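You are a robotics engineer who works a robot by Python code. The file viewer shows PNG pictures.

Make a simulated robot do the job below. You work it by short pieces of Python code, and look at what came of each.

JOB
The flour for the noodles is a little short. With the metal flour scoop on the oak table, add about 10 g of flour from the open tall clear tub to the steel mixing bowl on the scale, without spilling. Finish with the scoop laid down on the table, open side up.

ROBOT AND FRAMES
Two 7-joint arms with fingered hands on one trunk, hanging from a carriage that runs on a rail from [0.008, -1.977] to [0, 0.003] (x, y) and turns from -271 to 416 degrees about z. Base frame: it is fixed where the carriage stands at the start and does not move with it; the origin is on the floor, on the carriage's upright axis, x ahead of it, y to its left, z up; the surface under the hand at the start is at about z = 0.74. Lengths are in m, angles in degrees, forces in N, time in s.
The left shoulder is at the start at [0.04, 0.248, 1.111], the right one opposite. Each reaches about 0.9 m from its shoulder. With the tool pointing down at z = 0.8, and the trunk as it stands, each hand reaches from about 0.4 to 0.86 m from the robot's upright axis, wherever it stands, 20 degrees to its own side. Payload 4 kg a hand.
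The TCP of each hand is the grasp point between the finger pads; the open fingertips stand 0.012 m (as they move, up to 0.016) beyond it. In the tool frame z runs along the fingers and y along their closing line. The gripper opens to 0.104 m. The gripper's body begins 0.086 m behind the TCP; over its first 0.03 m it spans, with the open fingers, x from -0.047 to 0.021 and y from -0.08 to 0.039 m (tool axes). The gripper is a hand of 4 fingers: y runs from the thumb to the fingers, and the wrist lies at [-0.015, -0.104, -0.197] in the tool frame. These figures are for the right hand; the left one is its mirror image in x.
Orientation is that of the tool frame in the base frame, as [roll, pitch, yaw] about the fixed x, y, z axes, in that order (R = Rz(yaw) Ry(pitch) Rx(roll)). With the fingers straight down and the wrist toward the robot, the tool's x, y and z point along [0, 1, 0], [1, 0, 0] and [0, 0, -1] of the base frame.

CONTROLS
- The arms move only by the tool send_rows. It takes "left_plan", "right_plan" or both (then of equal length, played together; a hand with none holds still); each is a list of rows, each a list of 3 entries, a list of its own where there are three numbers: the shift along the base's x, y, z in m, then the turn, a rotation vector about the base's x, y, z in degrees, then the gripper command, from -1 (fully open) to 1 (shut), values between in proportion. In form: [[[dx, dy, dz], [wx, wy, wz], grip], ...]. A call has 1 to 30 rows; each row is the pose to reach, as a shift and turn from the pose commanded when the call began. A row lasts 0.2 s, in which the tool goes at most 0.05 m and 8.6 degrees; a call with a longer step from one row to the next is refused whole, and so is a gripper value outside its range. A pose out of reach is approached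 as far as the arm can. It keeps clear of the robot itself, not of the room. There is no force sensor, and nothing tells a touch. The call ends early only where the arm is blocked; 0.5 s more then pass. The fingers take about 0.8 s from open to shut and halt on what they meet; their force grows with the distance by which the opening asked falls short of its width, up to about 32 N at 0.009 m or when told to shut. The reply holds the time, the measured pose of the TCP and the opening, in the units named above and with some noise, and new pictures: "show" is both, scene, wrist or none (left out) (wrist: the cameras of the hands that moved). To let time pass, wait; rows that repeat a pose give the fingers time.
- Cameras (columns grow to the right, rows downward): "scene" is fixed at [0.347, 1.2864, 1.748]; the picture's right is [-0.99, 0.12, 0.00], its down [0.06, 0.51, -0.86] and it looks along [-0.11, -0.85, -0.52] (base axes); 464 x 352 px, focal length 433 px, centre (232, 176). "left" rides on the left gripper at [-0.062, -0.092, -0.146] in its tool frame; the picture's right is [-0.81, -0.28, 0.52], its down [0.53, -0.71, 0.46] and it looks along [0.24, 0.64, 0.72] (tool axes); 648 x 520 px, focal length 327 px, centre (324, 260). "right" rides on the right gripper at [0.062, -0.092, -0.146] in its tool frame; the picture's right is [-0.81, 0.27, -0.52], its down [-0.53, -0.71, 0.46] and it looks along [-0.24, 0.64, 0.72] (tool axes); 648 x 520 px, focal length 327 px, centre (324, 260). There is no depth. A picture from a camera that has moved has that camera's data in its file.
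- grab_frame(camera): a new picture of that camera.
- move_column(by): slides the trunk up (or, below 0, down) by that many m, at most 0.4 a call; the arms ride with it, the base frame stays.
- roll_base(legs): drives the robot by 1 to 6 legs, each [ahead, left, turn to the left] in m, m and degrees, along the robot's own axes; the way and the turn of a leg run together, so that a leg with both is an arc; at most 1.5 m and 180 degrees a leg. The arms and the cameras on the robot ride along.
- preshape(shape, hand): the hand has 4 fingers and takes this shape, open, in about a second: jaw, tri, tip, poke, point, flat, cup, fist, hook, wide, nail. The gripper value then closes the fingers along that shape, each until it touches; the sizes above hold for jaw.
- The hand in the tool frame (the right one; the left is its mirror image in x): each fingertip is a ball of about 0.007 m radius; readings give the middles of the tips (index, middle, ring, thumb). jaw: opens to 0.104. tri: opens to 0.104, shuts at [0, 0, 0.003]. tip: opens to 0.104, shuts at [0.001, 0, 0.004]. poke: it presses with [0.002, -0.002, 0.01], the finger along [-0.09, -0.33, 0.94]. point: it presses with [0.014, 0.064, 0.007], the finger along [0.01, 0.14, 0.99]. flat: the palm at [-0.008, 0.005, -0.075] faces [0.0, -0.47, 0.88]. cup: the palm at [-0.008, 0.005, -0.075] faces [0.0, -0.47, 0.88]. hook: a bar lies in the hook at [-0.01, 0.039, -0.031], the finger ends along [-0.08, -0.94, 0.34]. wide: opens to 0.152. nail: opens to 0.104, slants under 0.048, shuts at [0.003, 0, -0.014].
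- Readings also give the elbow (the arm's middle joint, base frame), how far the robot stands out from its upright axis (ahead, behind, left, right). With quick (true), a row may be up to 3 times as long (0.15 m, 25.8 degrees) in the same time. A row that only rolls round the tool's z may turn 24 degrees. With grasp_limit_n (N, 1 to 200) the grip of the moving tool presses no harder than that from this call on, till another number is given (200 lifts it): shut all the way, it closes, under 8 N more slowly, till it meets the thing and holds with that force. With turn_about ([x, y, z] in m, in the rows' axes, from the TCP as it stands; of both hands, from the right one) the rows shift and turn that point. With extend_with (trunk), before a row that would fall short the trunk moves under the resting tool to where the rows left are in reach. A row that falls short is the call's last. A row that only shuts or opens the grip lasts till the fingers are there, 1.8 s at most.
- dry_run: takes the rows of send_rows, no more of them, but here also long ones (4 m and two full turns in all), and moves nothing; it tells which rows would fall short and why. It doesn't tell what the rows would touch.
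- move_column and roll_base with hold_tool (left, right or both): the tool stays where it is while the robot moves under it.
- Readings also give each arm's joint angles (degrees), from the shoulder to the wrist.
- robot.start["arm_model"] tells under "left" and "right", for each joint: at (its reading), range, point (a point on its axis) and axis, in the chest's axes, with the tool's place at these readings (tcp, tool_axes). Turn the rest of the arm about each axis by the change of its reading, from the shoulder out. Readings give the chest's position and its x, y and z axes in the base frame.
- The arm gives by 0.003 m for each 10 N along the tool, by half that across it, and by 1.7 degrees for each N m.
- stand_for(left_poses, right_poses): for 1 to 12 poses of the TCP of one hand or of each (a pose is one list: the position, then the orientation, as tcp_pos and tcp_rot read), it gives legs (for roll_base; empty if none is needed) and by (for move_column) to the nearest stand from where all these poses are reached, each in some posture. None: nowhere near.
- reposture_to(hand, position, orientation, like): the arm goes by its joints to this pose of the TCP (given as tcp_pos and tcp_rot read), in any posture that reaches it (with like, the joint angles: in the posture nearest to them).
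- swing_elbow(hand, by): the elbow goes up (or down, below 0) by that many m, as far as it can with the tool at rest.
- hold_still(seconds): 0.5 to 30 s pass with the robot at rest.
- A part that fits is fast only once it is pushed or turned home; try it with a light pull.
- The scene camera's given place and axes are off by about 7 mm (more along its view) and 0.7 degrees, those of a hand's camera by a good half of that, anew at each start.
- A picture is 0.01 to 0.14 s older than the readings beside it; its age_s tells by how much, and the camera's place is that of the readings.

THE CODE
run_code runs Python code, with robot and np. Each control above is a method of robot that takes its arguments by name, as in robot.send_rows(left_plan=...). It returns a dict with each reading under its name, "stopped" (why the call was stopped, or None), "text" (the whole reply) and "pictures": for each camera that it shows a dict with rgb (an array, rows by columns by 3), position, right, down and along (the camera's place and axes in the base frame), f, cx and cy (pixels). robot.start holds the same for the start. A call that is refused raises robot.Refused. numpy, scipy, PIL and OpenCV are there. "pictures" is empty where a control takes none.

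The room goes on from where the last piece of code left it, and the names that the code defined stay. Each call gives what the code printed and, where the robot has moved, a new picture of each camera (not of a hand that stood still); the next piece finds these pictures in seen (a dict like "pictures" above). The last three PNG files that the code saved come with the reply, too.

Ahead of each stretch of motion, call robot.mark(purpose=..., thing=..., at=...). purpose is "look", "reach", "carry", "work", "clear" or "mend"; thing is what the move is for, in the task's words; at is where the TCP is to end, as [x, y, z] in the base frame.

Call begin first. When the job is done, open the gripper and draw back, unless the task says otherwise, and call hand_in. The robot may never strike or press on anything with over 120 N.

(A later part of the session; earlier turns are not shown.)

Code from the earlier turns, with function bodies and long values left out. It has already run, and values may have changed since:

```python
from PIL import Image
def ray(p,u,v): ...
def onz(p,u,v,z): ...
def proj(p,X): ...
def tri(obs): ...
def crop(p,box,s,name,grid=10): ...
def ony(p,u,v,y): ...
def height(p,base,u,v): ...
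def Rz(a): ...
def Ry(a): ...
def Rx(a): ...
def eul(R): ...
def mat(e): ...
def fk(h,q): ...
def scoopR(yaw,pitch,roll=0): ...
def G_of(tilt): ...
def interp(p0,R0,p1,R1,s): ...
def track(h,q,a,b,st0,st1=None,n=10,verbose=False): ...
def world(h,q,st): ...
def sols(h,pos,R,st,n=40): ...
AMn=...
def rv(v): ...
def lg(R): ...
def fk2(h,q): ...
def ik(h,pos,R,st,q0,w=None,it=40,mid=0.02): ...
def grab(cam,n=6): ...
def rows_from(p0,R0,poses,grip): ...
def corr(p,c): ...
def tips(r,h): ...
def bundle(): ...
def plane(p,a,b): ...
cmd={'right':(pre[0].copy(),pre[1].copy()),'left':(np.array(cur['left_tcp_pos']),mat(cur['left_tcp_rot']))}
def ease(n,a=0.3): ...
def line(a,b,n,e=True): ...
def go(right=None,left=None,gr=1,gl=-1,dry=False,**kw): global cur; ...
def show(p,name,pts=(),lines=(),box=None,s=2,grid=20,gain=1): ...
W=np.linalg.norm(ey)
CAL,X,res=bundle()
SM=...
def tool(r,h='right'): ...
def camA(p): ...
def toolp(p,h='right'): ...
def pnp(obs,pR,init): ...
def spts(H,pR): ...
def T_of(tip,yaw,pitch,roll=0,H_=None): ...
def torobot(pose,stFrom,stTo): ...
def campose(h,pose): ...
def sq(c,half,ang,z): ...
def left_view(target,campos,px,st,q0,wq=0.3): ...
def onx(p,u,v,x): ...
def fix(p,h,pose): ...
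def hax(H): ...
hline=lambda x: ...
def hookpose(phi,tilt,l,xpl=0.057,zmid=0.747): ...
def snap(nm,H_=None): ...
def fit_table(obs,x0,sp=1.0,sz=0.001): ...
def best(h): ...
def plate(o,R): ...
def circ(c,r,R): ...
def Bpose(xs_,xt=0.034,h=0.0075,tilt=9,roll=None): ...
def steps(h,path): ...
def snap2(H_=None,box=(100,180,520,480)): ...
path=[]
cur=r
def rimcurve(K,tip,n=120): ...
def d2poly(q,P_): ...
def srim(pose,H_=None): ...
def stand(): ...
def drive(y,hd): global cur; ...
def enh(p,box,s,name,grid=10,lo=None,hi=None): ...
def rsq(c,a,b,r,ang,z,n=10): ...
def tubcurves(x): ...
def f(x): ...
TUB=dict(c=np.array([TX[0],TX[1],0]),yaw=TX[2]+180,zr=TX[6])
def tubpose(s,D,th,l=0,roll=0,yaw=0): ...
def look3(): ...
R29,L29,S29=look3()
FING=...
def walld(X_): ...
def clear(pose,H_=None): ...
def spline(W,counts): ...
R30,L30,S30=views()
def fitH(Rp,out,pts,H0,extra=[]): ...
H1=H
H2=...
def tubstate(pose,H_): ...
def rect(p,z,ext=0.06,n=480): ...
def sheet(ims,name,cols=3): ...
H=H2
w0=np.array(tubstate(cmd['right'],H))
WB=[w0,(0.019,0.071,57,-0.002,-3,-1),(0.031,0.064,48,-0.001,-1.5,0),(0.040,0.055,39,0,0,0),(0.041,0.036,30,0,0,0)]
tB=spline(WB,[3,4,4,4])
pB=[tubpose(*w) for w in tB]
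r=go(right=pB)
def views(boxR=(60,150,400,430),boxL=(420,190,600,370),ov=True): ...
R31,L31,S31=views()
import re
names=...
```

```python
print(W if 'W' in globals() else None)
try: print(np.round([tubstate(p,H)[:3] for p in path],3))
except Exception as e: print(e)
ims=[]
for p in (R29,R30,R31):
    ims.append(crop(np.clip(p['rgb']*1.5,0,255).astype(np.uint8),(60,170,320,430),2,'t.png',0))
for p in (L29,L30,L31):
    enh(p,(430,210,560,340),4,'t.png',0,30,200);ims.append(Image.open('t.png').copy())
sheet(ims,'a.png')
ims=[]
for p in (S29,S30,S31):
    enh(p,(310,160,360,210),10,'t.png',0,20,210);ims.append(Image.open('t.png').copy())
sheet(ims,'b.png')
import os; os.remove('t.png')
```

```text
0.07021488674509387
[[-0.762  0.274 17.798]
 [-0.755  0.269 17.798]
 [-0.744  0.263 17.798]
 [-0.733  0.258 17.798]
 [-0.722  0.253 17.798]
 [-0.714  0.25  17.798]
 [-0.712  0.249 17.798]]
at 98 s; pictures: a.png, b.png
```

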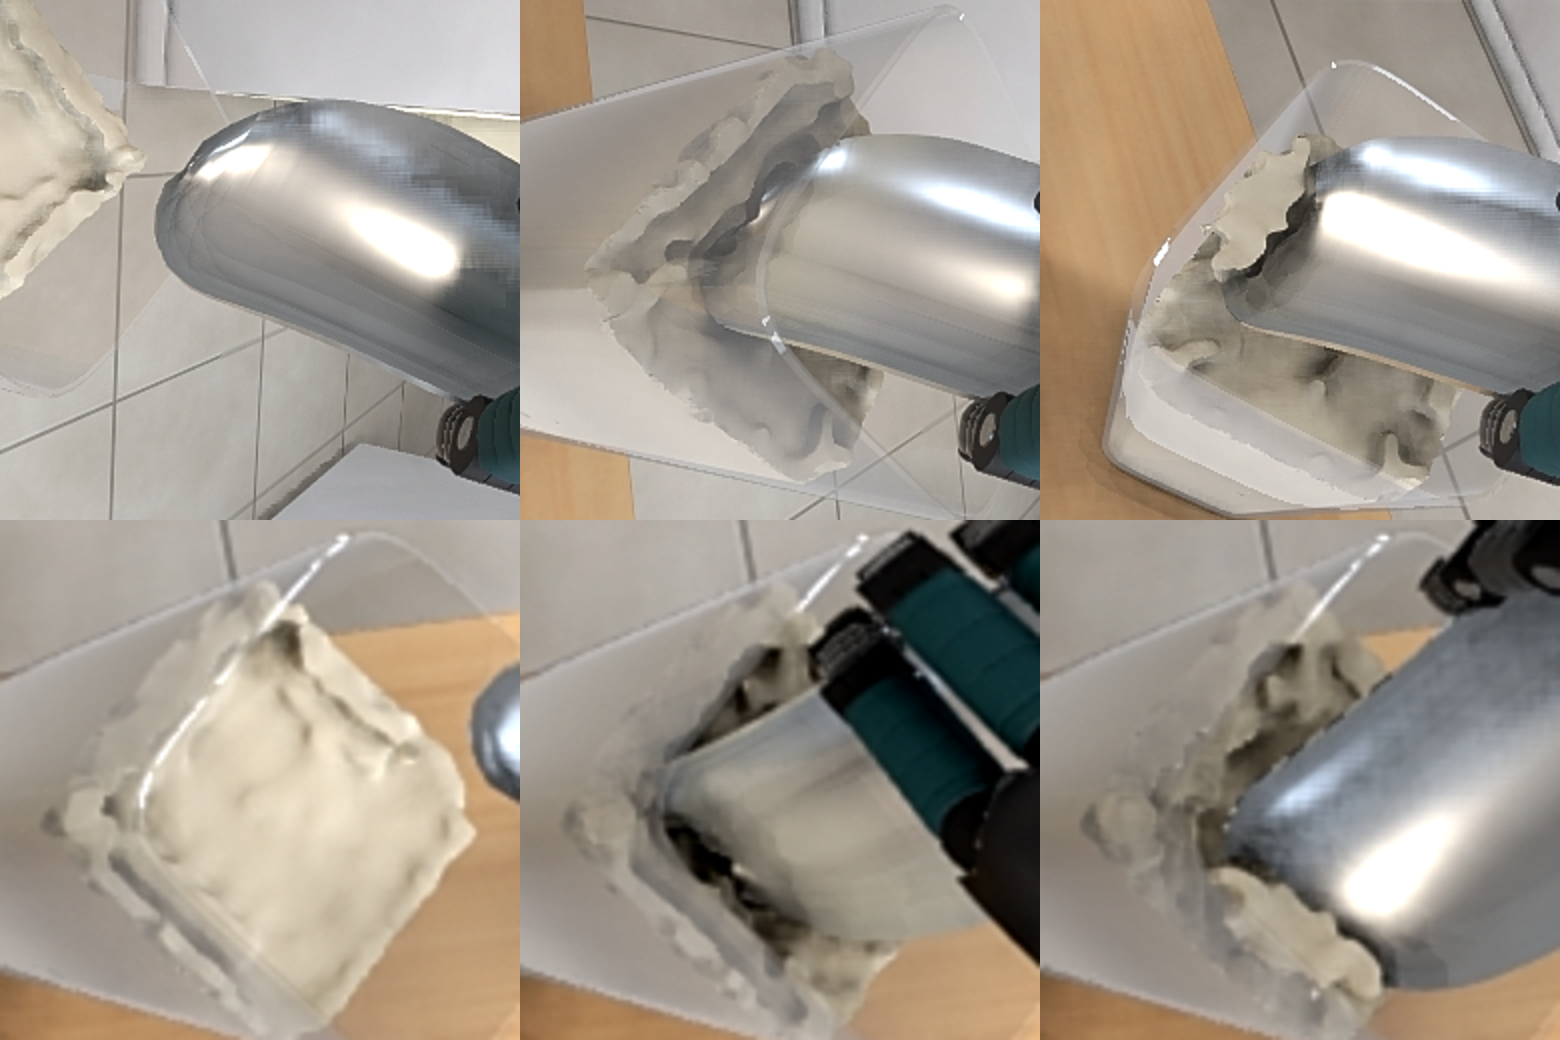

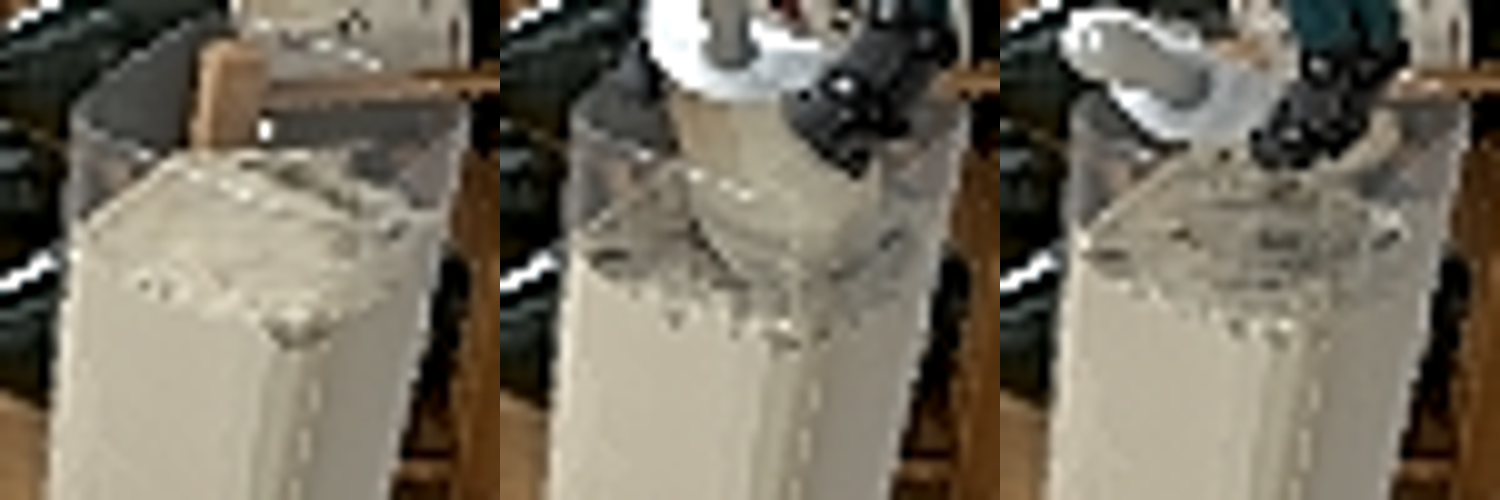

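```python
for D in (0.05,0.06,0.07,0.075,0.08,0.085,0.09):
    row=[]
    for s in (0.0,0.01,0.02,0.03,0.038,0.043):
        ok=[th for th in range(25,85) if (lambda c:c[0]>0.002 and c[1]>0.003 and c[2]>0.003)(clear(tubpose(s,D,th)))]
        row.append((min(ok),max(ok)) if ok else None)
    print(D,row)
for w in [(0.043,0.08,47),(0.043,0.08,52),(0.043,0.085,55),(0.03,0.08,52),(0.015,0.075,55)]:
    print(w,clear(tubpose(*w)),tubpose(*w)[0].round(3))
print(TUB)
```

```text
0.05 [(54, 84), (48, 84), (43, 84), (39, 83), (36, 74), (35, 66)]
0.06 [(59, 84), (53, 84), (48, 84), (44, 82), (41, 73), (39, 64)]
0.07 [(62, 84), (57, 84), (52, 84), (48, 82), (45, 73), (43, 61)]
0.075 [(64, 84), (58, 84), (54, 84), (49, 82), (46, 73), (46, 60)]
0.08 [(65, 84), (60, 84), (55, 84), (52, 82), (52, 73), (52, 58)]
0.085 [(66, 84), (61, 84), (61, 84), (61, 82), (61, 72), None]
0.09 [None, None, None, None, None, None]
(0.043, 0.08, 47) (np.float64(0.0029), np.float64(0.0056), np.float64(-0.0001)) [-0.165  0.075  1.003]
(0.043, 0.08, 52) (np.float64(0.0025), np.float64(0.0133), np.float64(0.0032)) [-0.17   0.07   1.007]
(0.043, 0.085, 55) (np.float64(0.0022), np.float64(0.0135), np.float64(0.0004)) [-0.174  0.067  1.005]
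(0.03, 0.08, 52) (np.float64(0.0124), np.float64(0.006), np.float64(0.0032)) [-0.161  0.078  1.007]
(0.015, 0.075, 55) (np.float64(0.0126), np.float64(0.0025), np.float64(0.0068)) [-0.153  0.085  1.015]
{'c': array([-0.1759,  0.0667,  0.    ]), 'yaw': np.float64(220.89043095397852), 'zr': np.float64(1.0014427653398)}
at 98 s; pictures: none, as the robot has not moved
```

```python
Wp=spline([(0.041,0.036,30),(0.027,0.043,41),(0.015,0.060,52),(0.017,0.073,54.5),(0.029,0.079,52),(0.042,0.079,50.5)],[3,3,3,4,5])
path=[tubpose(*w) for w in Wp]
print(steps('right',path)); print(np.array([clear(p) for p in path]).min(0))
go(right=path,dry=True)
robot.mark(purpose='work',thing='scoop flour from the tall clear tub',at=[float(v) for v in path[-1][0]])
go(right=path,grasp_limit_n=28)
R32,L32,S32=views()
print(cur['right_fingertips'])
```

```text
(np.float64(0.00454371430412565), np.float64(4.179698216735036))
[0.0037 0.0042 0.0032]
every row is in reach
right fingertips at the last pose, as now bent (base frame): [[-0.196, 0.1, 1.001], [-0.182, 0.107, 1.009], [-0.171, 0.114, 1.019], [-0.144, 0.047, 1.004]]
right [-0.1656, 0.0707, 1.0076] [-179.8, 24.6, -139.2] err [ 0.0023 -0.0013  0.0004] [ 0.2 -0.3 -0.1] w 0.0494 [57.6, 5.3, -63.0, 88.6, 15.2, -90.7, 25.1]
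t 102.5 stopped None chest [0.0018, -0.4934, 1.2586]
[[0.0062, 0.0369, 0.0045], [-0.011, 0.03, 0.002], [-0.0269, 0.0274, -0.001], [-0.0014, -0.0276, 0.0014]]
at 104 s; pictures: scene, right, a.png, b.png, c.png
```

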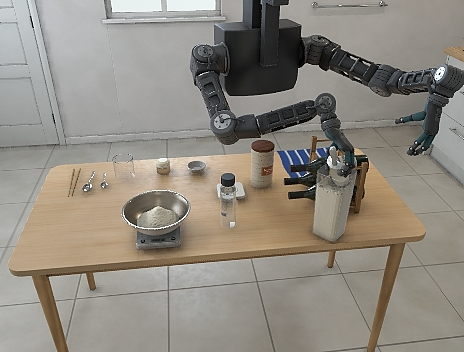

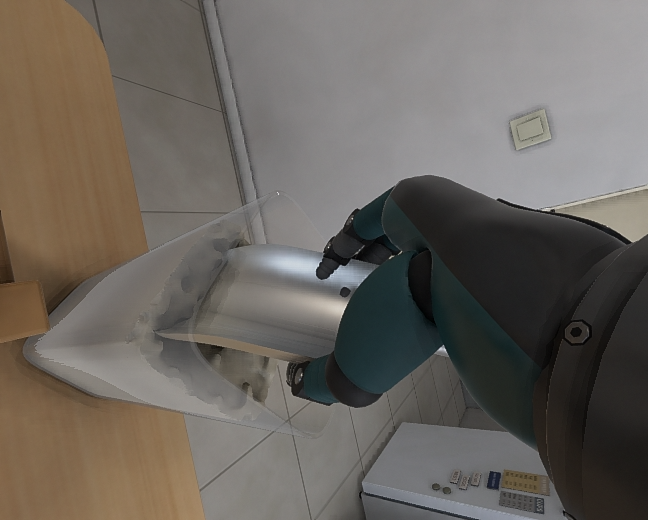

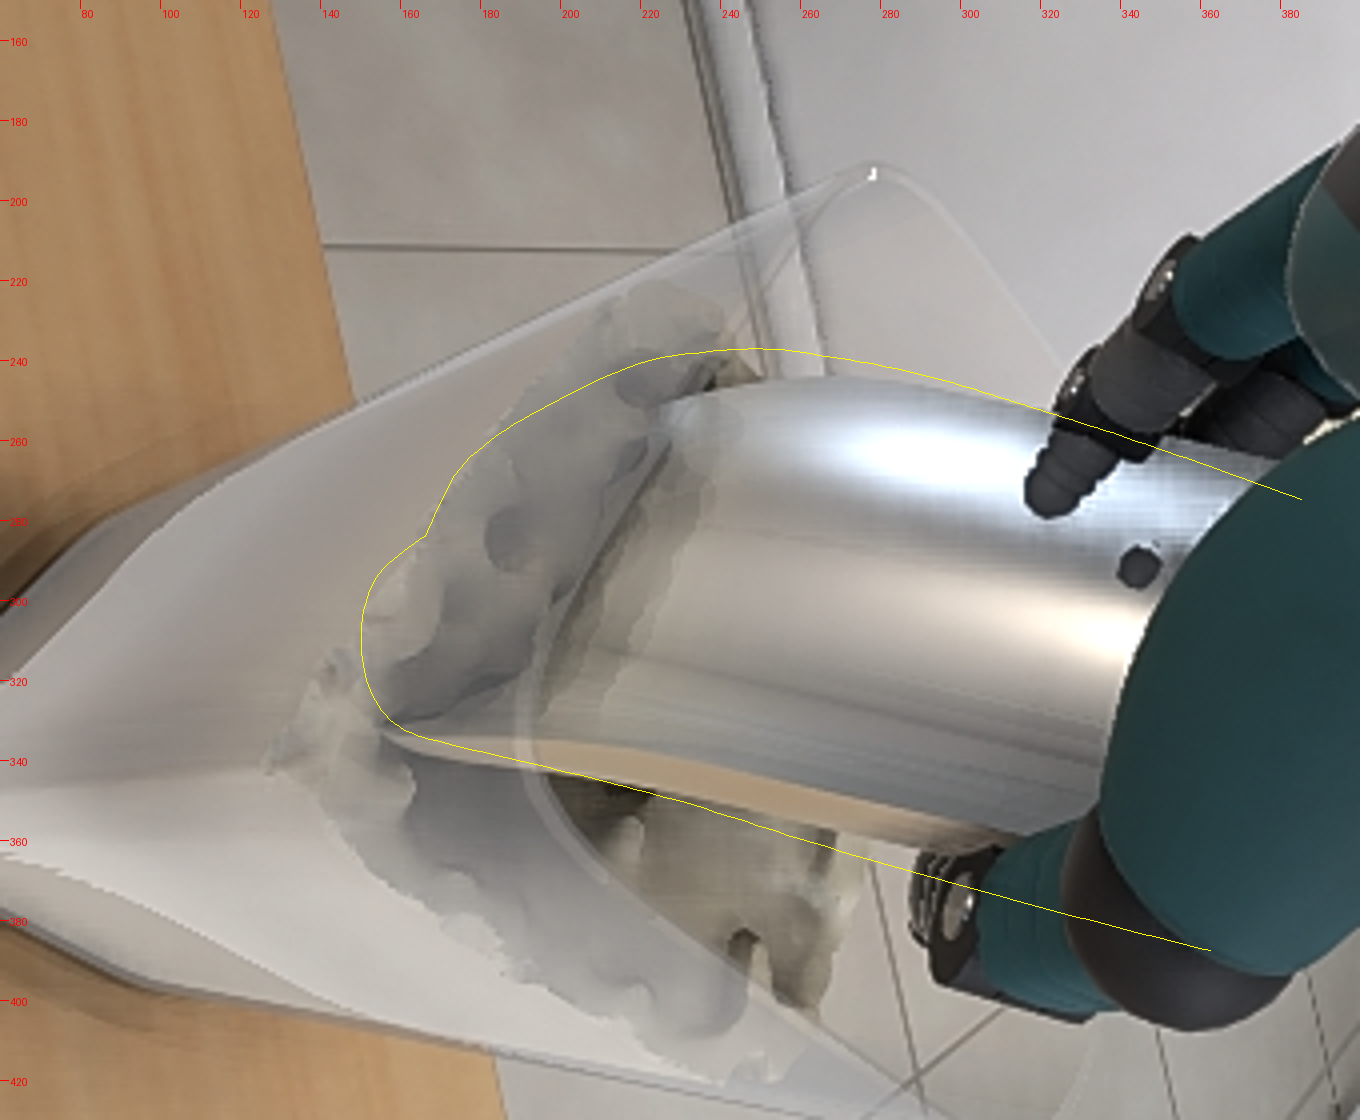

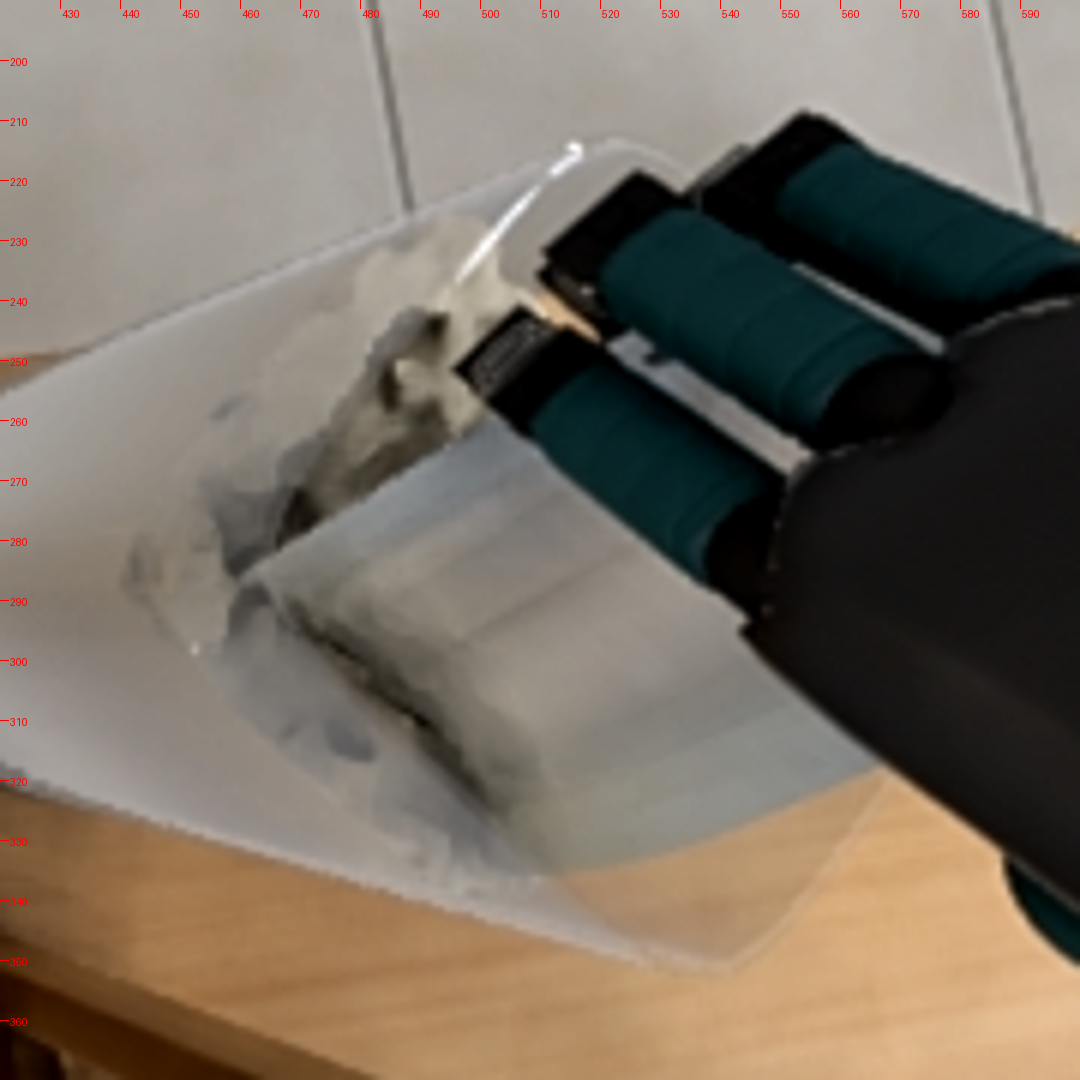

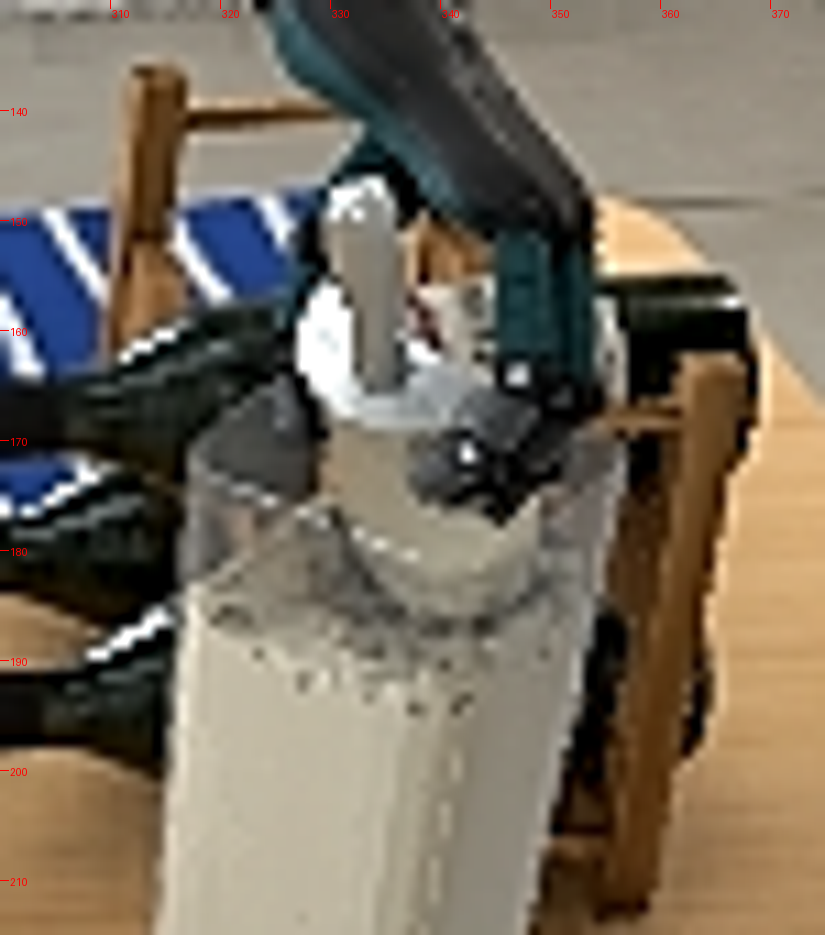

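```python
o32=[(156.2,332),(180,334.3),(210,335.8),(250,343.8),(285,353),(310,358),(226,250.5),(250,245.5),(280,244.3),(310,248.8),(360,260),(380,263.8)]
Lc=corr(L32,CAL['left'])
oL=[(420+u/6,190+v/6) for u,v in [(255,572),(330,522),(420,468),(490,422),(560,872),(650,858),(750,828),(880,772)]]
H3=fitH(R32,o32,{},H,extra=[(Lc,oL)])
po=best('right')
print(np.round(tubstate(po,H3),3),clear(po,H3))
show(corr(R32,CAL['right']),'a.png',lines=[srim(po,H3)],box=(100,190,420,420),s=4,gain=1.5)
show(Lc,'b.png',lines=[srim(po,H3)],box=(420,190,600,370),s=6,gain=1.2)
Sc=corr(S32,CAL['scene'])
hp=[po[0]+po[1]@(H3[0]+H3[1]@v) for v in (SM['hend'],SM['c+'],SM['c-'],SM['tip'])]
show(Sc,'c.png',lines=[srim(po,H3)],pts=hp,box=(300,130,375,215),s=11,gain=1.1)
```

```text
shift [ 0.0019 -0.0015 -0.0086] turn [ 8.8366 -6.6156  2.9838] res [-0.4  0.3  1.8  0.8 -1.1 -1.1  0.7  1.4 -0.4 -0.6 -0.1 -1.3  1.4  0.6 -0.  -0.7 -1.1 -0.6 -0.5  0.4  0.9 -0.8 -4.3  2.9 -0.6  1. ]
[-0.0172  0.0032 -0.0354] [10.1393 32.7538  2.0961] tip [ 0.077  -0.005   0.0568]
[ 0.036  0.078 57.318  0.009 12.092  3.376] (np.float64(0.0065), np.float64(0.0112), np.float64(0.0018))
at 104 s; pictures: a.png, b.png, c.png
```

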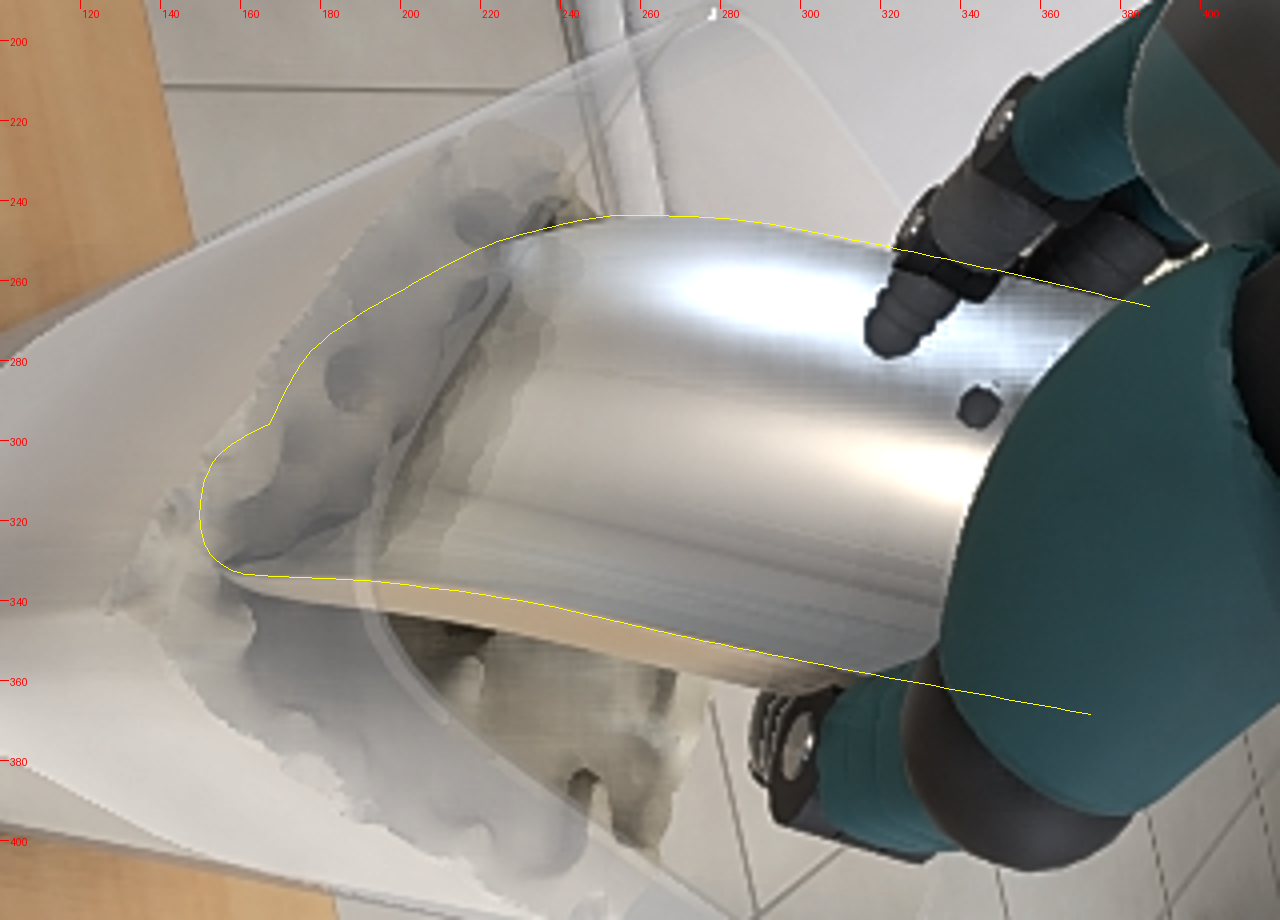

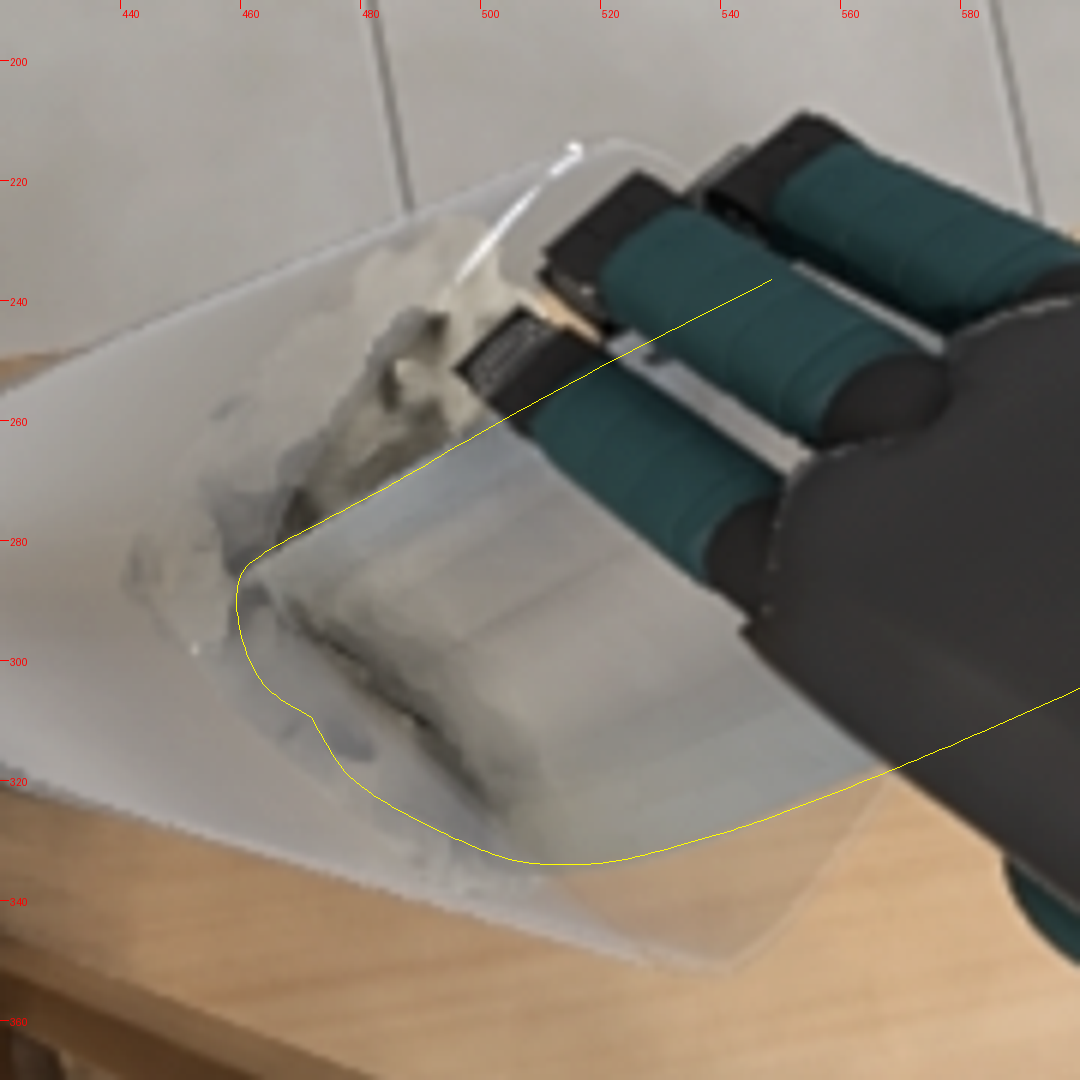

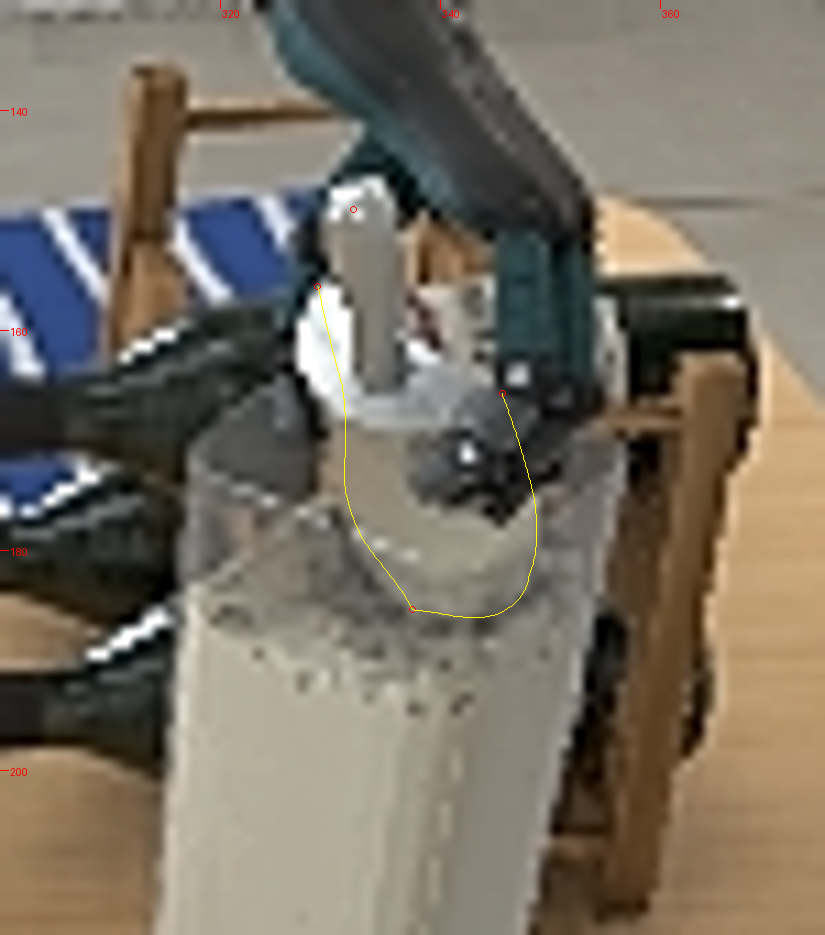

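```python
H=H3
w0=tubstate(cmd['right'],H);print(np.round(w0,3))
Wp=spline([w0,(0.042,0.072,50,0.006,7,2),(0.043,0.057,40,0.002,2,0.5),(0.043,0.042,32,0,0,0),(0.042,0.030,26,0,0,0)],[4,4,4,3])
path=[tubpose(*w) for w in Wp]
print(steps('right',path)); print(np.array([clear(p) for p in path]))
go(right=path,dry=True)
```

```text
[ 0.037  0.078 56.942  0.006 11.889  3.261]
(np.float64(0.003411149049823263), np.float64(2.859329459413817))
[[0.005  0.0132 0.0036]
 [0.0041 0.0127 0.0036]
 [0.0034 0.0122 0.0034]
 [0.0031 0.0113 0.0032]
 [0.0032 0.0111 0.0034]
 [0.0033 0.0115 0.0042]
 [0.0035 0.0096 0.0051]
 [0.0039 0.0081 0.0058]
 [0.0042 0.007  0.0064]
 [0.0045 0.0062 0.007 ]
 [0.0048 0.0058 0.0072]
 [0.0051 0.0055 0.0059]
 [0.0055 0.0052 0.0046]
 [0.0062 0.005  0.0036]
 [0.0069 0.005  0.0028]]
every row is in reach
right fingertips at the last pose, as now bent (base frame): [[-0.174, 0.116, 1.022], [-0.158, 0.123, 1.021], [-0.142, 0.131, 1.022], [-0.126, 0.075, 1.013]]
at 107 s; pictures: scene
```

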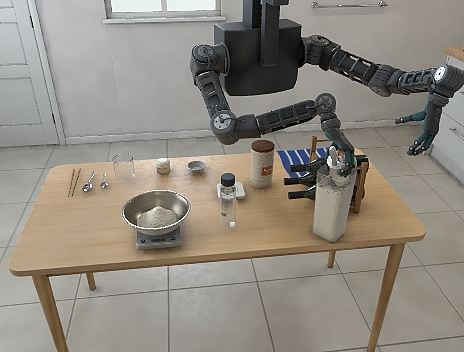

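```python
Wp=spline([w0,(0.0425,0.072,50,0.006,7,2),(0.044,0.057,40,0.002,2,0.5),(0.0445,0.042,32.5,0,0,0),(0.044,0.029,27,0,0,0)],[4,4,4,3])
path=[tubpose(*w) for w in Wp]
print(np.array([clear(p) for p in path]).min(0))
robot.mark(purpose='work',thing='lift the flour with the scoop in the tub',at=[float(v) for v in path[-1][0]])
go(right=path)
R33,L33,S33=views()
print(cur['right_fingertips'])
```

```text
[0.0025 0.0071 0.0032]
right [-0.1464, 0.0932, 1.0221] [170.9, -5.5, -135.7] err [0.0012 0.0006 0.0006] [ 0.3  0.1 -0. ] w 0.0482 [48.1, 16.4, -45.8, 94.9, 36.6, -70.7, 21.5]
t 110.9 stopped None chest [0.0023, -0.4948, 1.2601]
[[0.0065, 0.036, 0.0023], [-0.0112, 0.029, 0.0031], [-0.0271, 0.0264, -0.0018], [0.0004, -0.0278, 0.0022]]
at 112 s; pictures: scene, right, a.png, b.png, c.png
```

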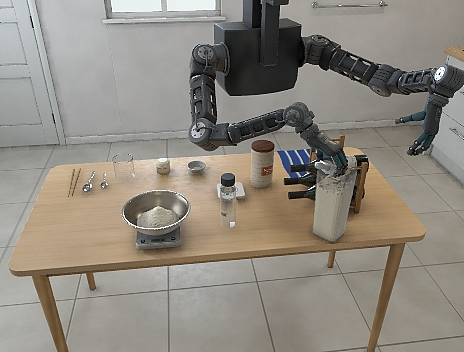

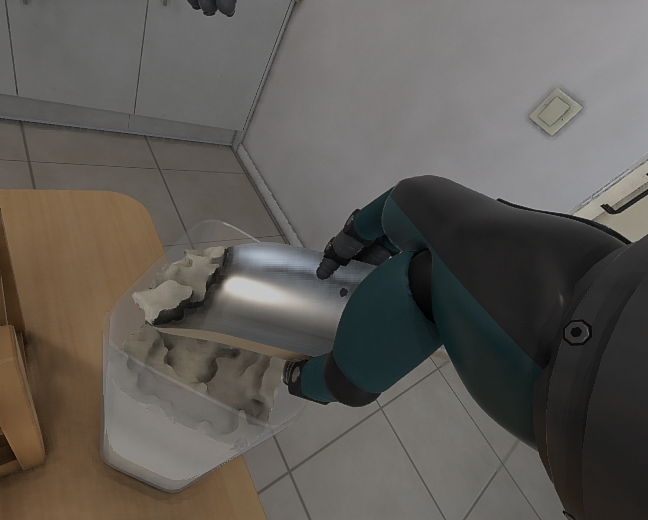

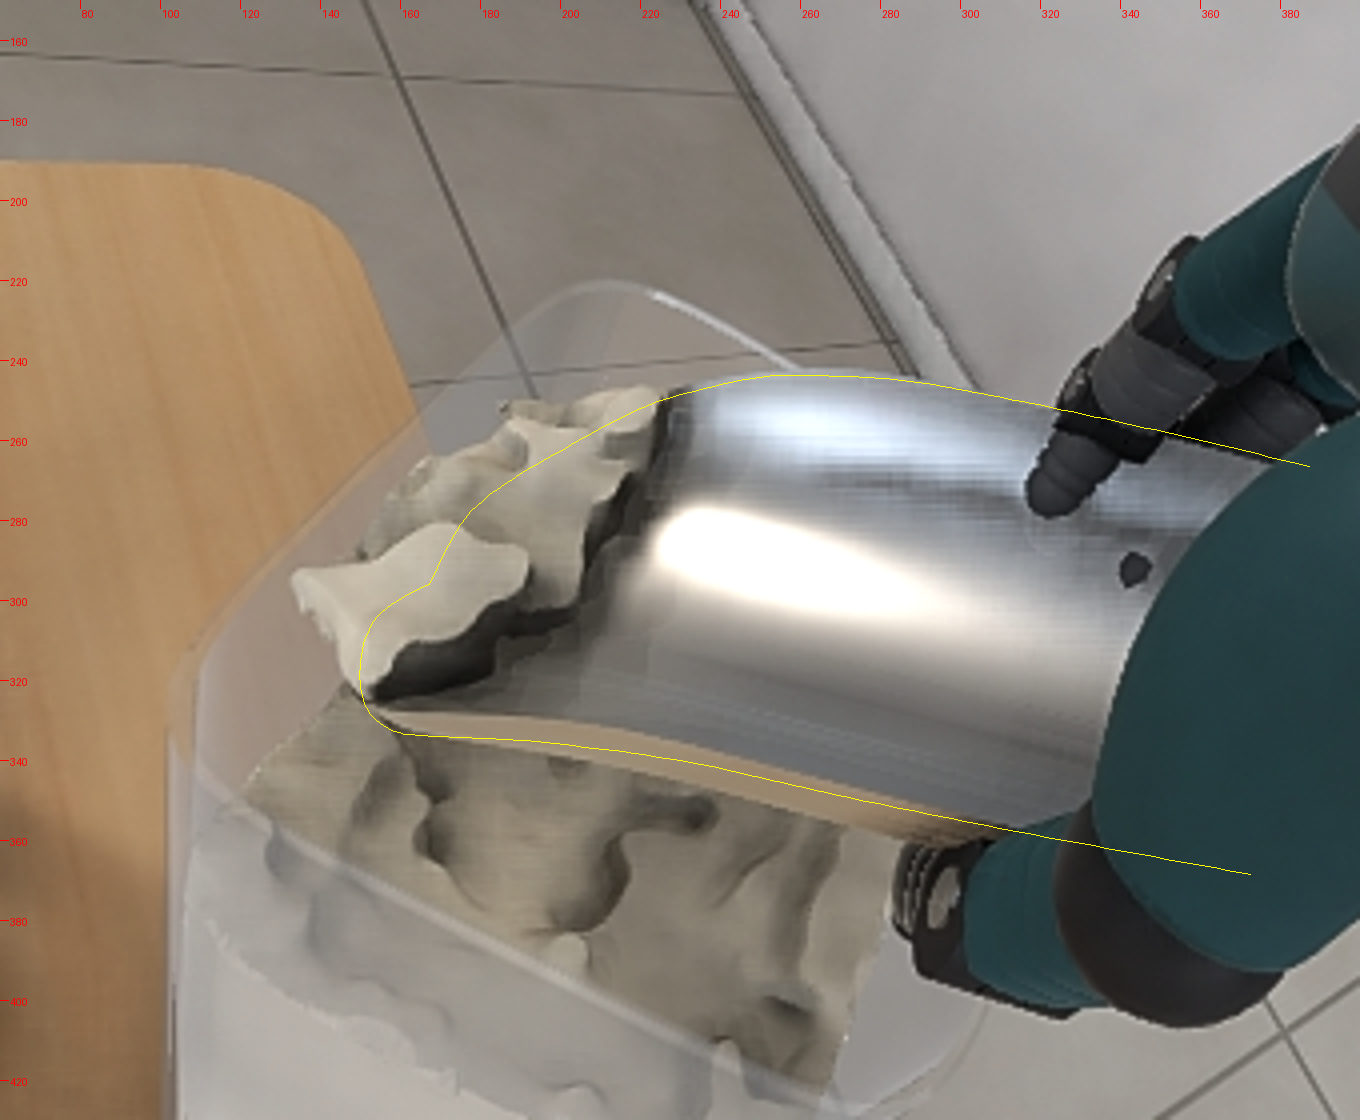

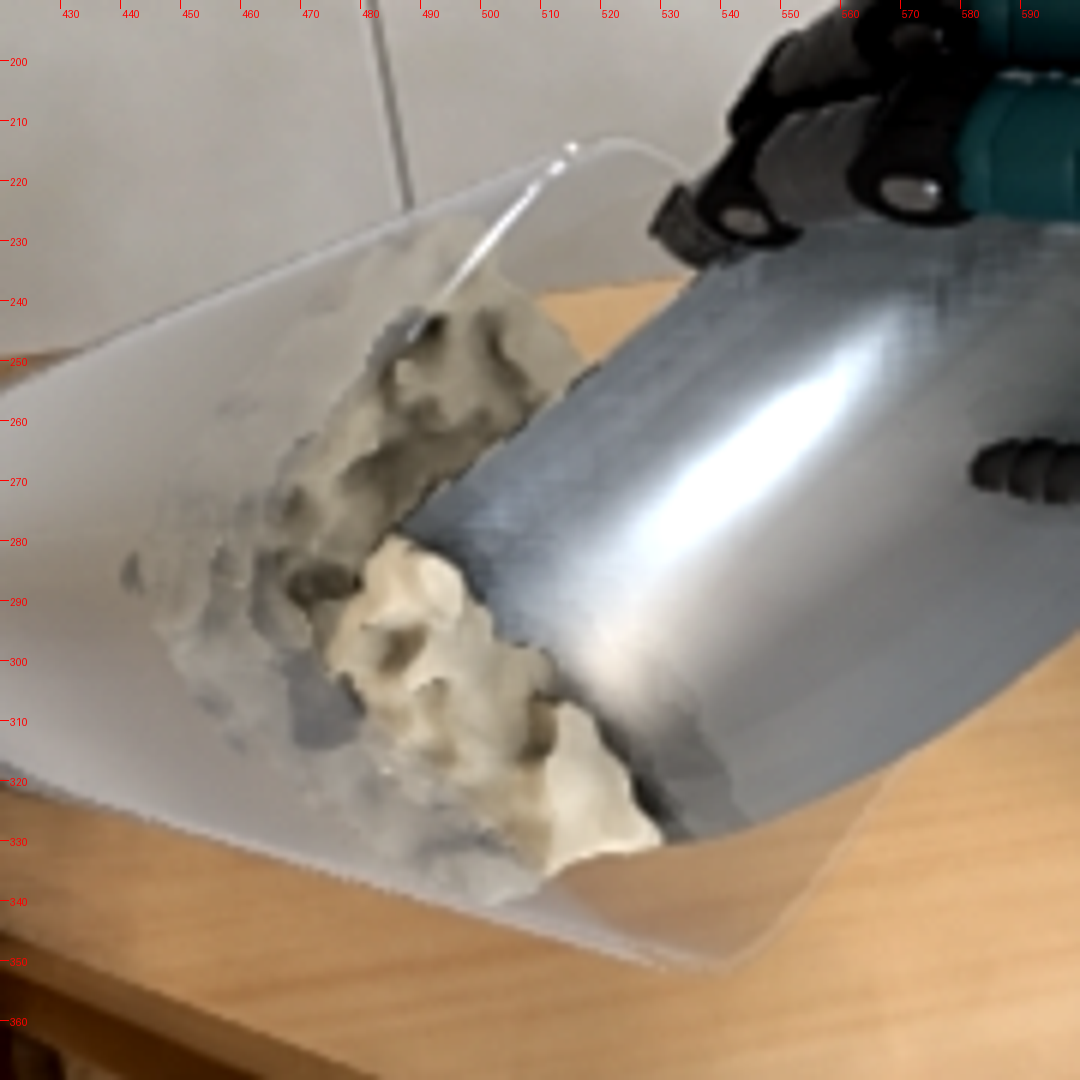

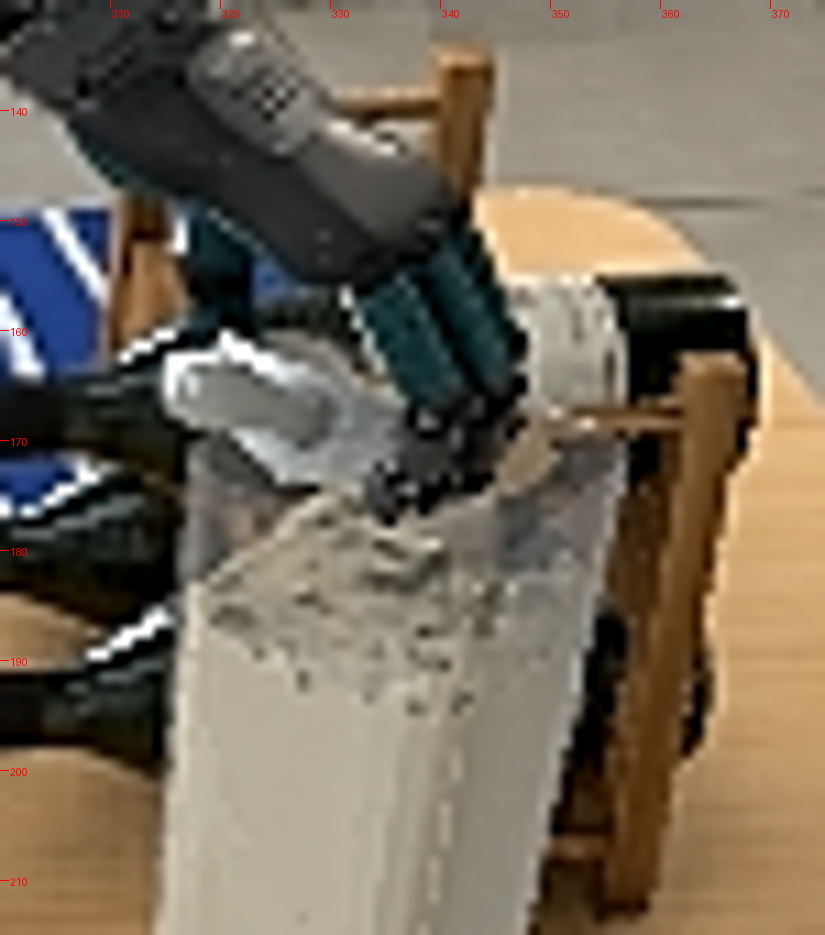

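```python
o33=[(60+u/4,150+v/4) for u,v in [(385,709),(480,712),(600,722),(760,760),(900,800),(980,822),(680,390),(800,373),(900,378),(1000,393),(1280,458)]]
Lc=corr(L33,CAL['left'])
oL=[(420+u/6,190+v/6) for u,v in [(410,518),(500,446),(600,362),(695,277),(680,844),(760,822),(900,760),(1070,638)]]
H4=fitH(R33,o33,{},H,extra=[(Lc,oL)])
po=best('right')
print(np.round(tubstate(po,H4),3),clear(po,H4))
show(corr(R33,CAL['right']),'a.png',lines=[srim(po,H4)],box=(100,190,420,420),s=4,gain=1.5)
show(Lc,'b.png',lines=[srim(po,H4)],box=(420,190,600,370),s=6,gain=1.2)
ft=np.array(cur['right_fingertips']);print(((ft-H4[0])@H4[1]).round(4))
```

```text
shift [ 0.0013 -0.0013 -0.0014] turn [0.9148 0.6733 2.1322] res [-0.4  0.8  2.   0.7 -1.  -2.1  0.9  1.1  0.6 -0.7 -2.   1.5  1.1 -0.2 -1.3 -1.3 -0.4 -0.1  1.6  0.7 -0.7 -0.7  0.3  0.1  0.7]
[-0.0164  0.0019 -0.0366] [11.2042 32.0597  0.5346] tip [ 0.0791 -0.0042  0.0544]
[ 0.045  0.026 26.151 -0.     1.177 -1.388] (np.float64(0.0034), np.float64(0.0102), np.float64(0.0061))
[[ 0.0398 -0.0377 -0.0139]
 [ 0.0253 -0.0326 -0.0251]
 [ 0.0092 -0.0308 -0.0299]
 [ 0.0351  0.0244 -0.0291]]
at 112 s; pictures: a.png, b.png
```

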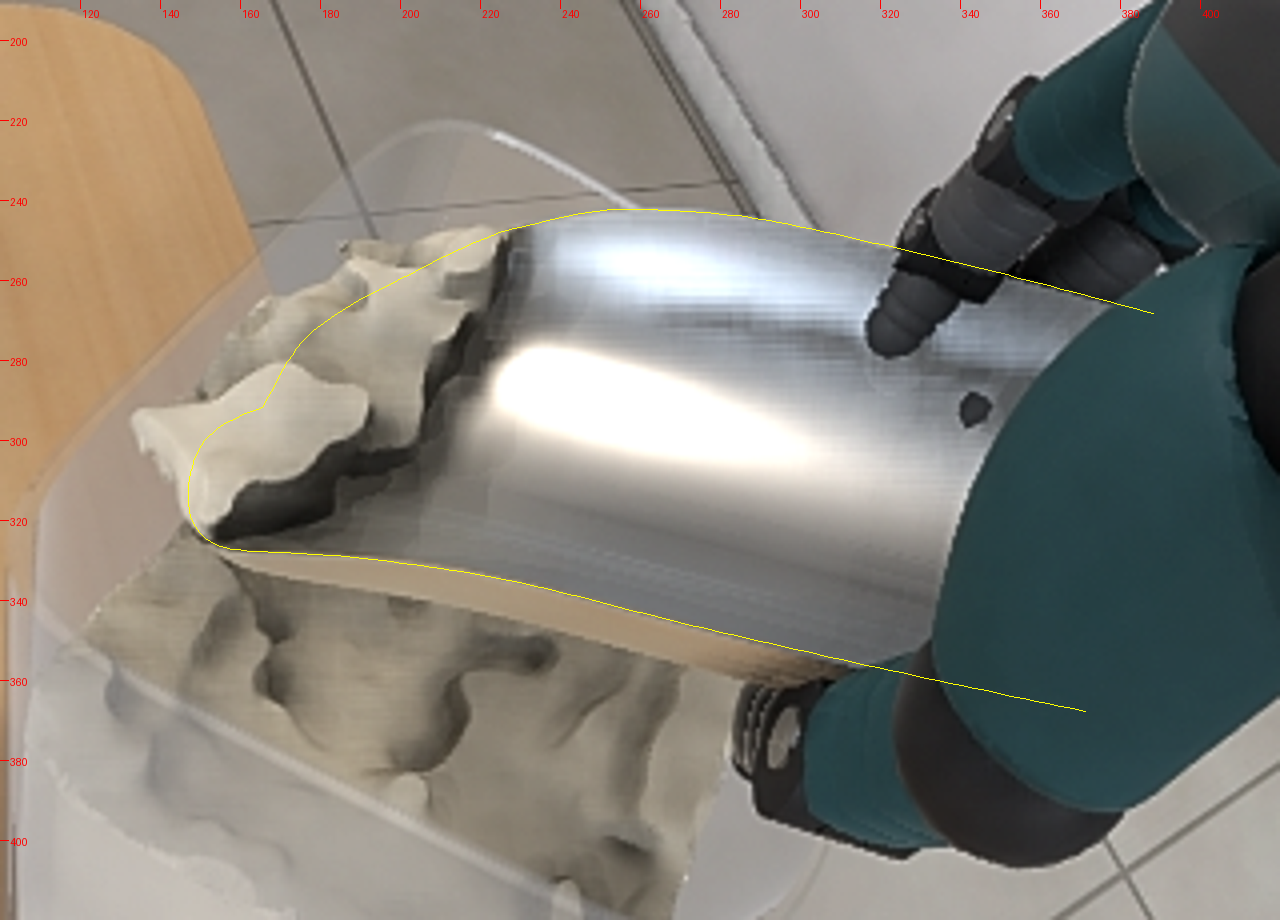

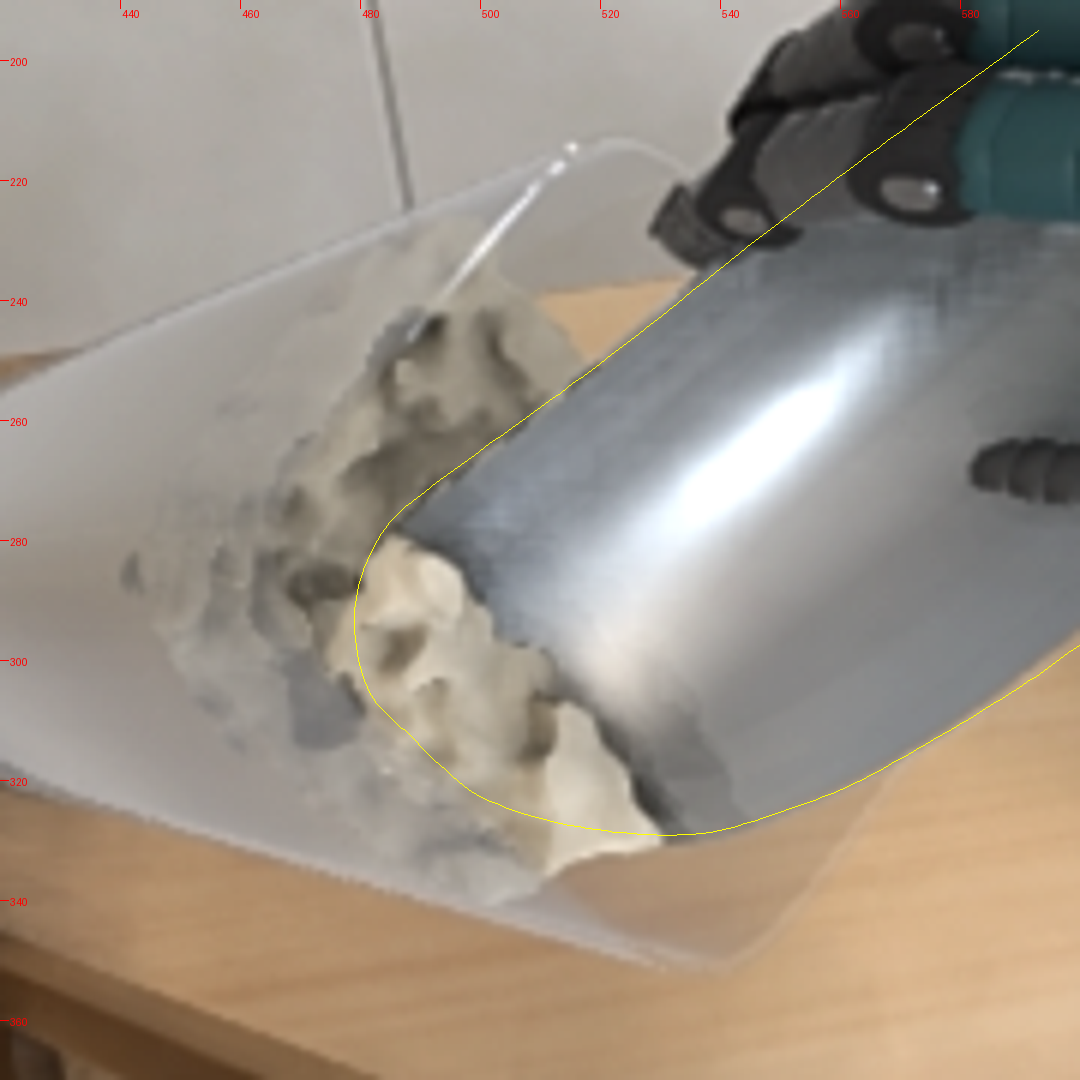

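```python
H=H4
w0=tubstate(cmd['right'],H);print(np.round(w0,3))
FING=[(np.array(v),0.008) for v in cur['right_fingertips']]+FING[4:]
Wp=spline([w0,(0.043,0.016,20,0,0,0),(0.039,0.001,11,0,0,0),(0.032,-0.019,0,0,0,0),(0.022,-0.046,-13,0,0,0),(0.014,-0.076,-26,0,0,0)],[3,3,3,3,3])
path=[tubpose(*w) for w in Wp]
print(steps('right',path)); print(np.array([clear(p) for p in path]))
go(right=path,dry=True)
p=path[-1];print(p[0],p[0]+p[1]@[-0.015,-0.104,-0.197],p[0]+p[1]@(H[0]+H[1]@SM['hend']))
print(AMn['right']['rg'])
```

```text
[ 0.046  0.026 26.087 -0.     1.314 -1.316]
(np.float64(0.003574074680209563), np.float64(4.413580246913386))
[[0.004  0.0095 0.0082]
 [0.0054 0.0089 0.007 ]
 [0.0068 0.0082 0.0061]
 [0.0083 0.0077 0.0056]
 [0.01   0.0073 0.0055]
 [0.0125 0.0072 0.0059]
 [0.0156 0.0075 0.007 ]
 [0.0203 0.0084 0.0086]
 [0.0266 0.0099 0.0108]
 [0.0346 0.0123 0.0135]
 [0.0415 0.0155 0.0167]
 [0.0507 0.0191 0.0197]
 [0.0597 0.0229 0.0224]
 [0.0699 0.0267 0.0253]
 [0.0808 0.0304 0.0283]]
every row is in reach
right fingertips at the last pose, as now bent (base frame): [[-0.146, 0.143, 1.049], [-0.136, 0.144, 1.034], [-0.125, 0.15, 1.022], [-0.107, 0.094, 1.035]]
[-0.1214  0.1172  1.0396] [0.09   0.1242 1.111 ] [-0.0376  0.1865  1.0032]
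[[ -66.  170.]
 [ -23.  147.]
 [-147.  147.]
 [   2.  144.]
 [-164.  164.]
 [-115.  115.]
 [-172.  172.]]
at 112 s; pictures: scene
```

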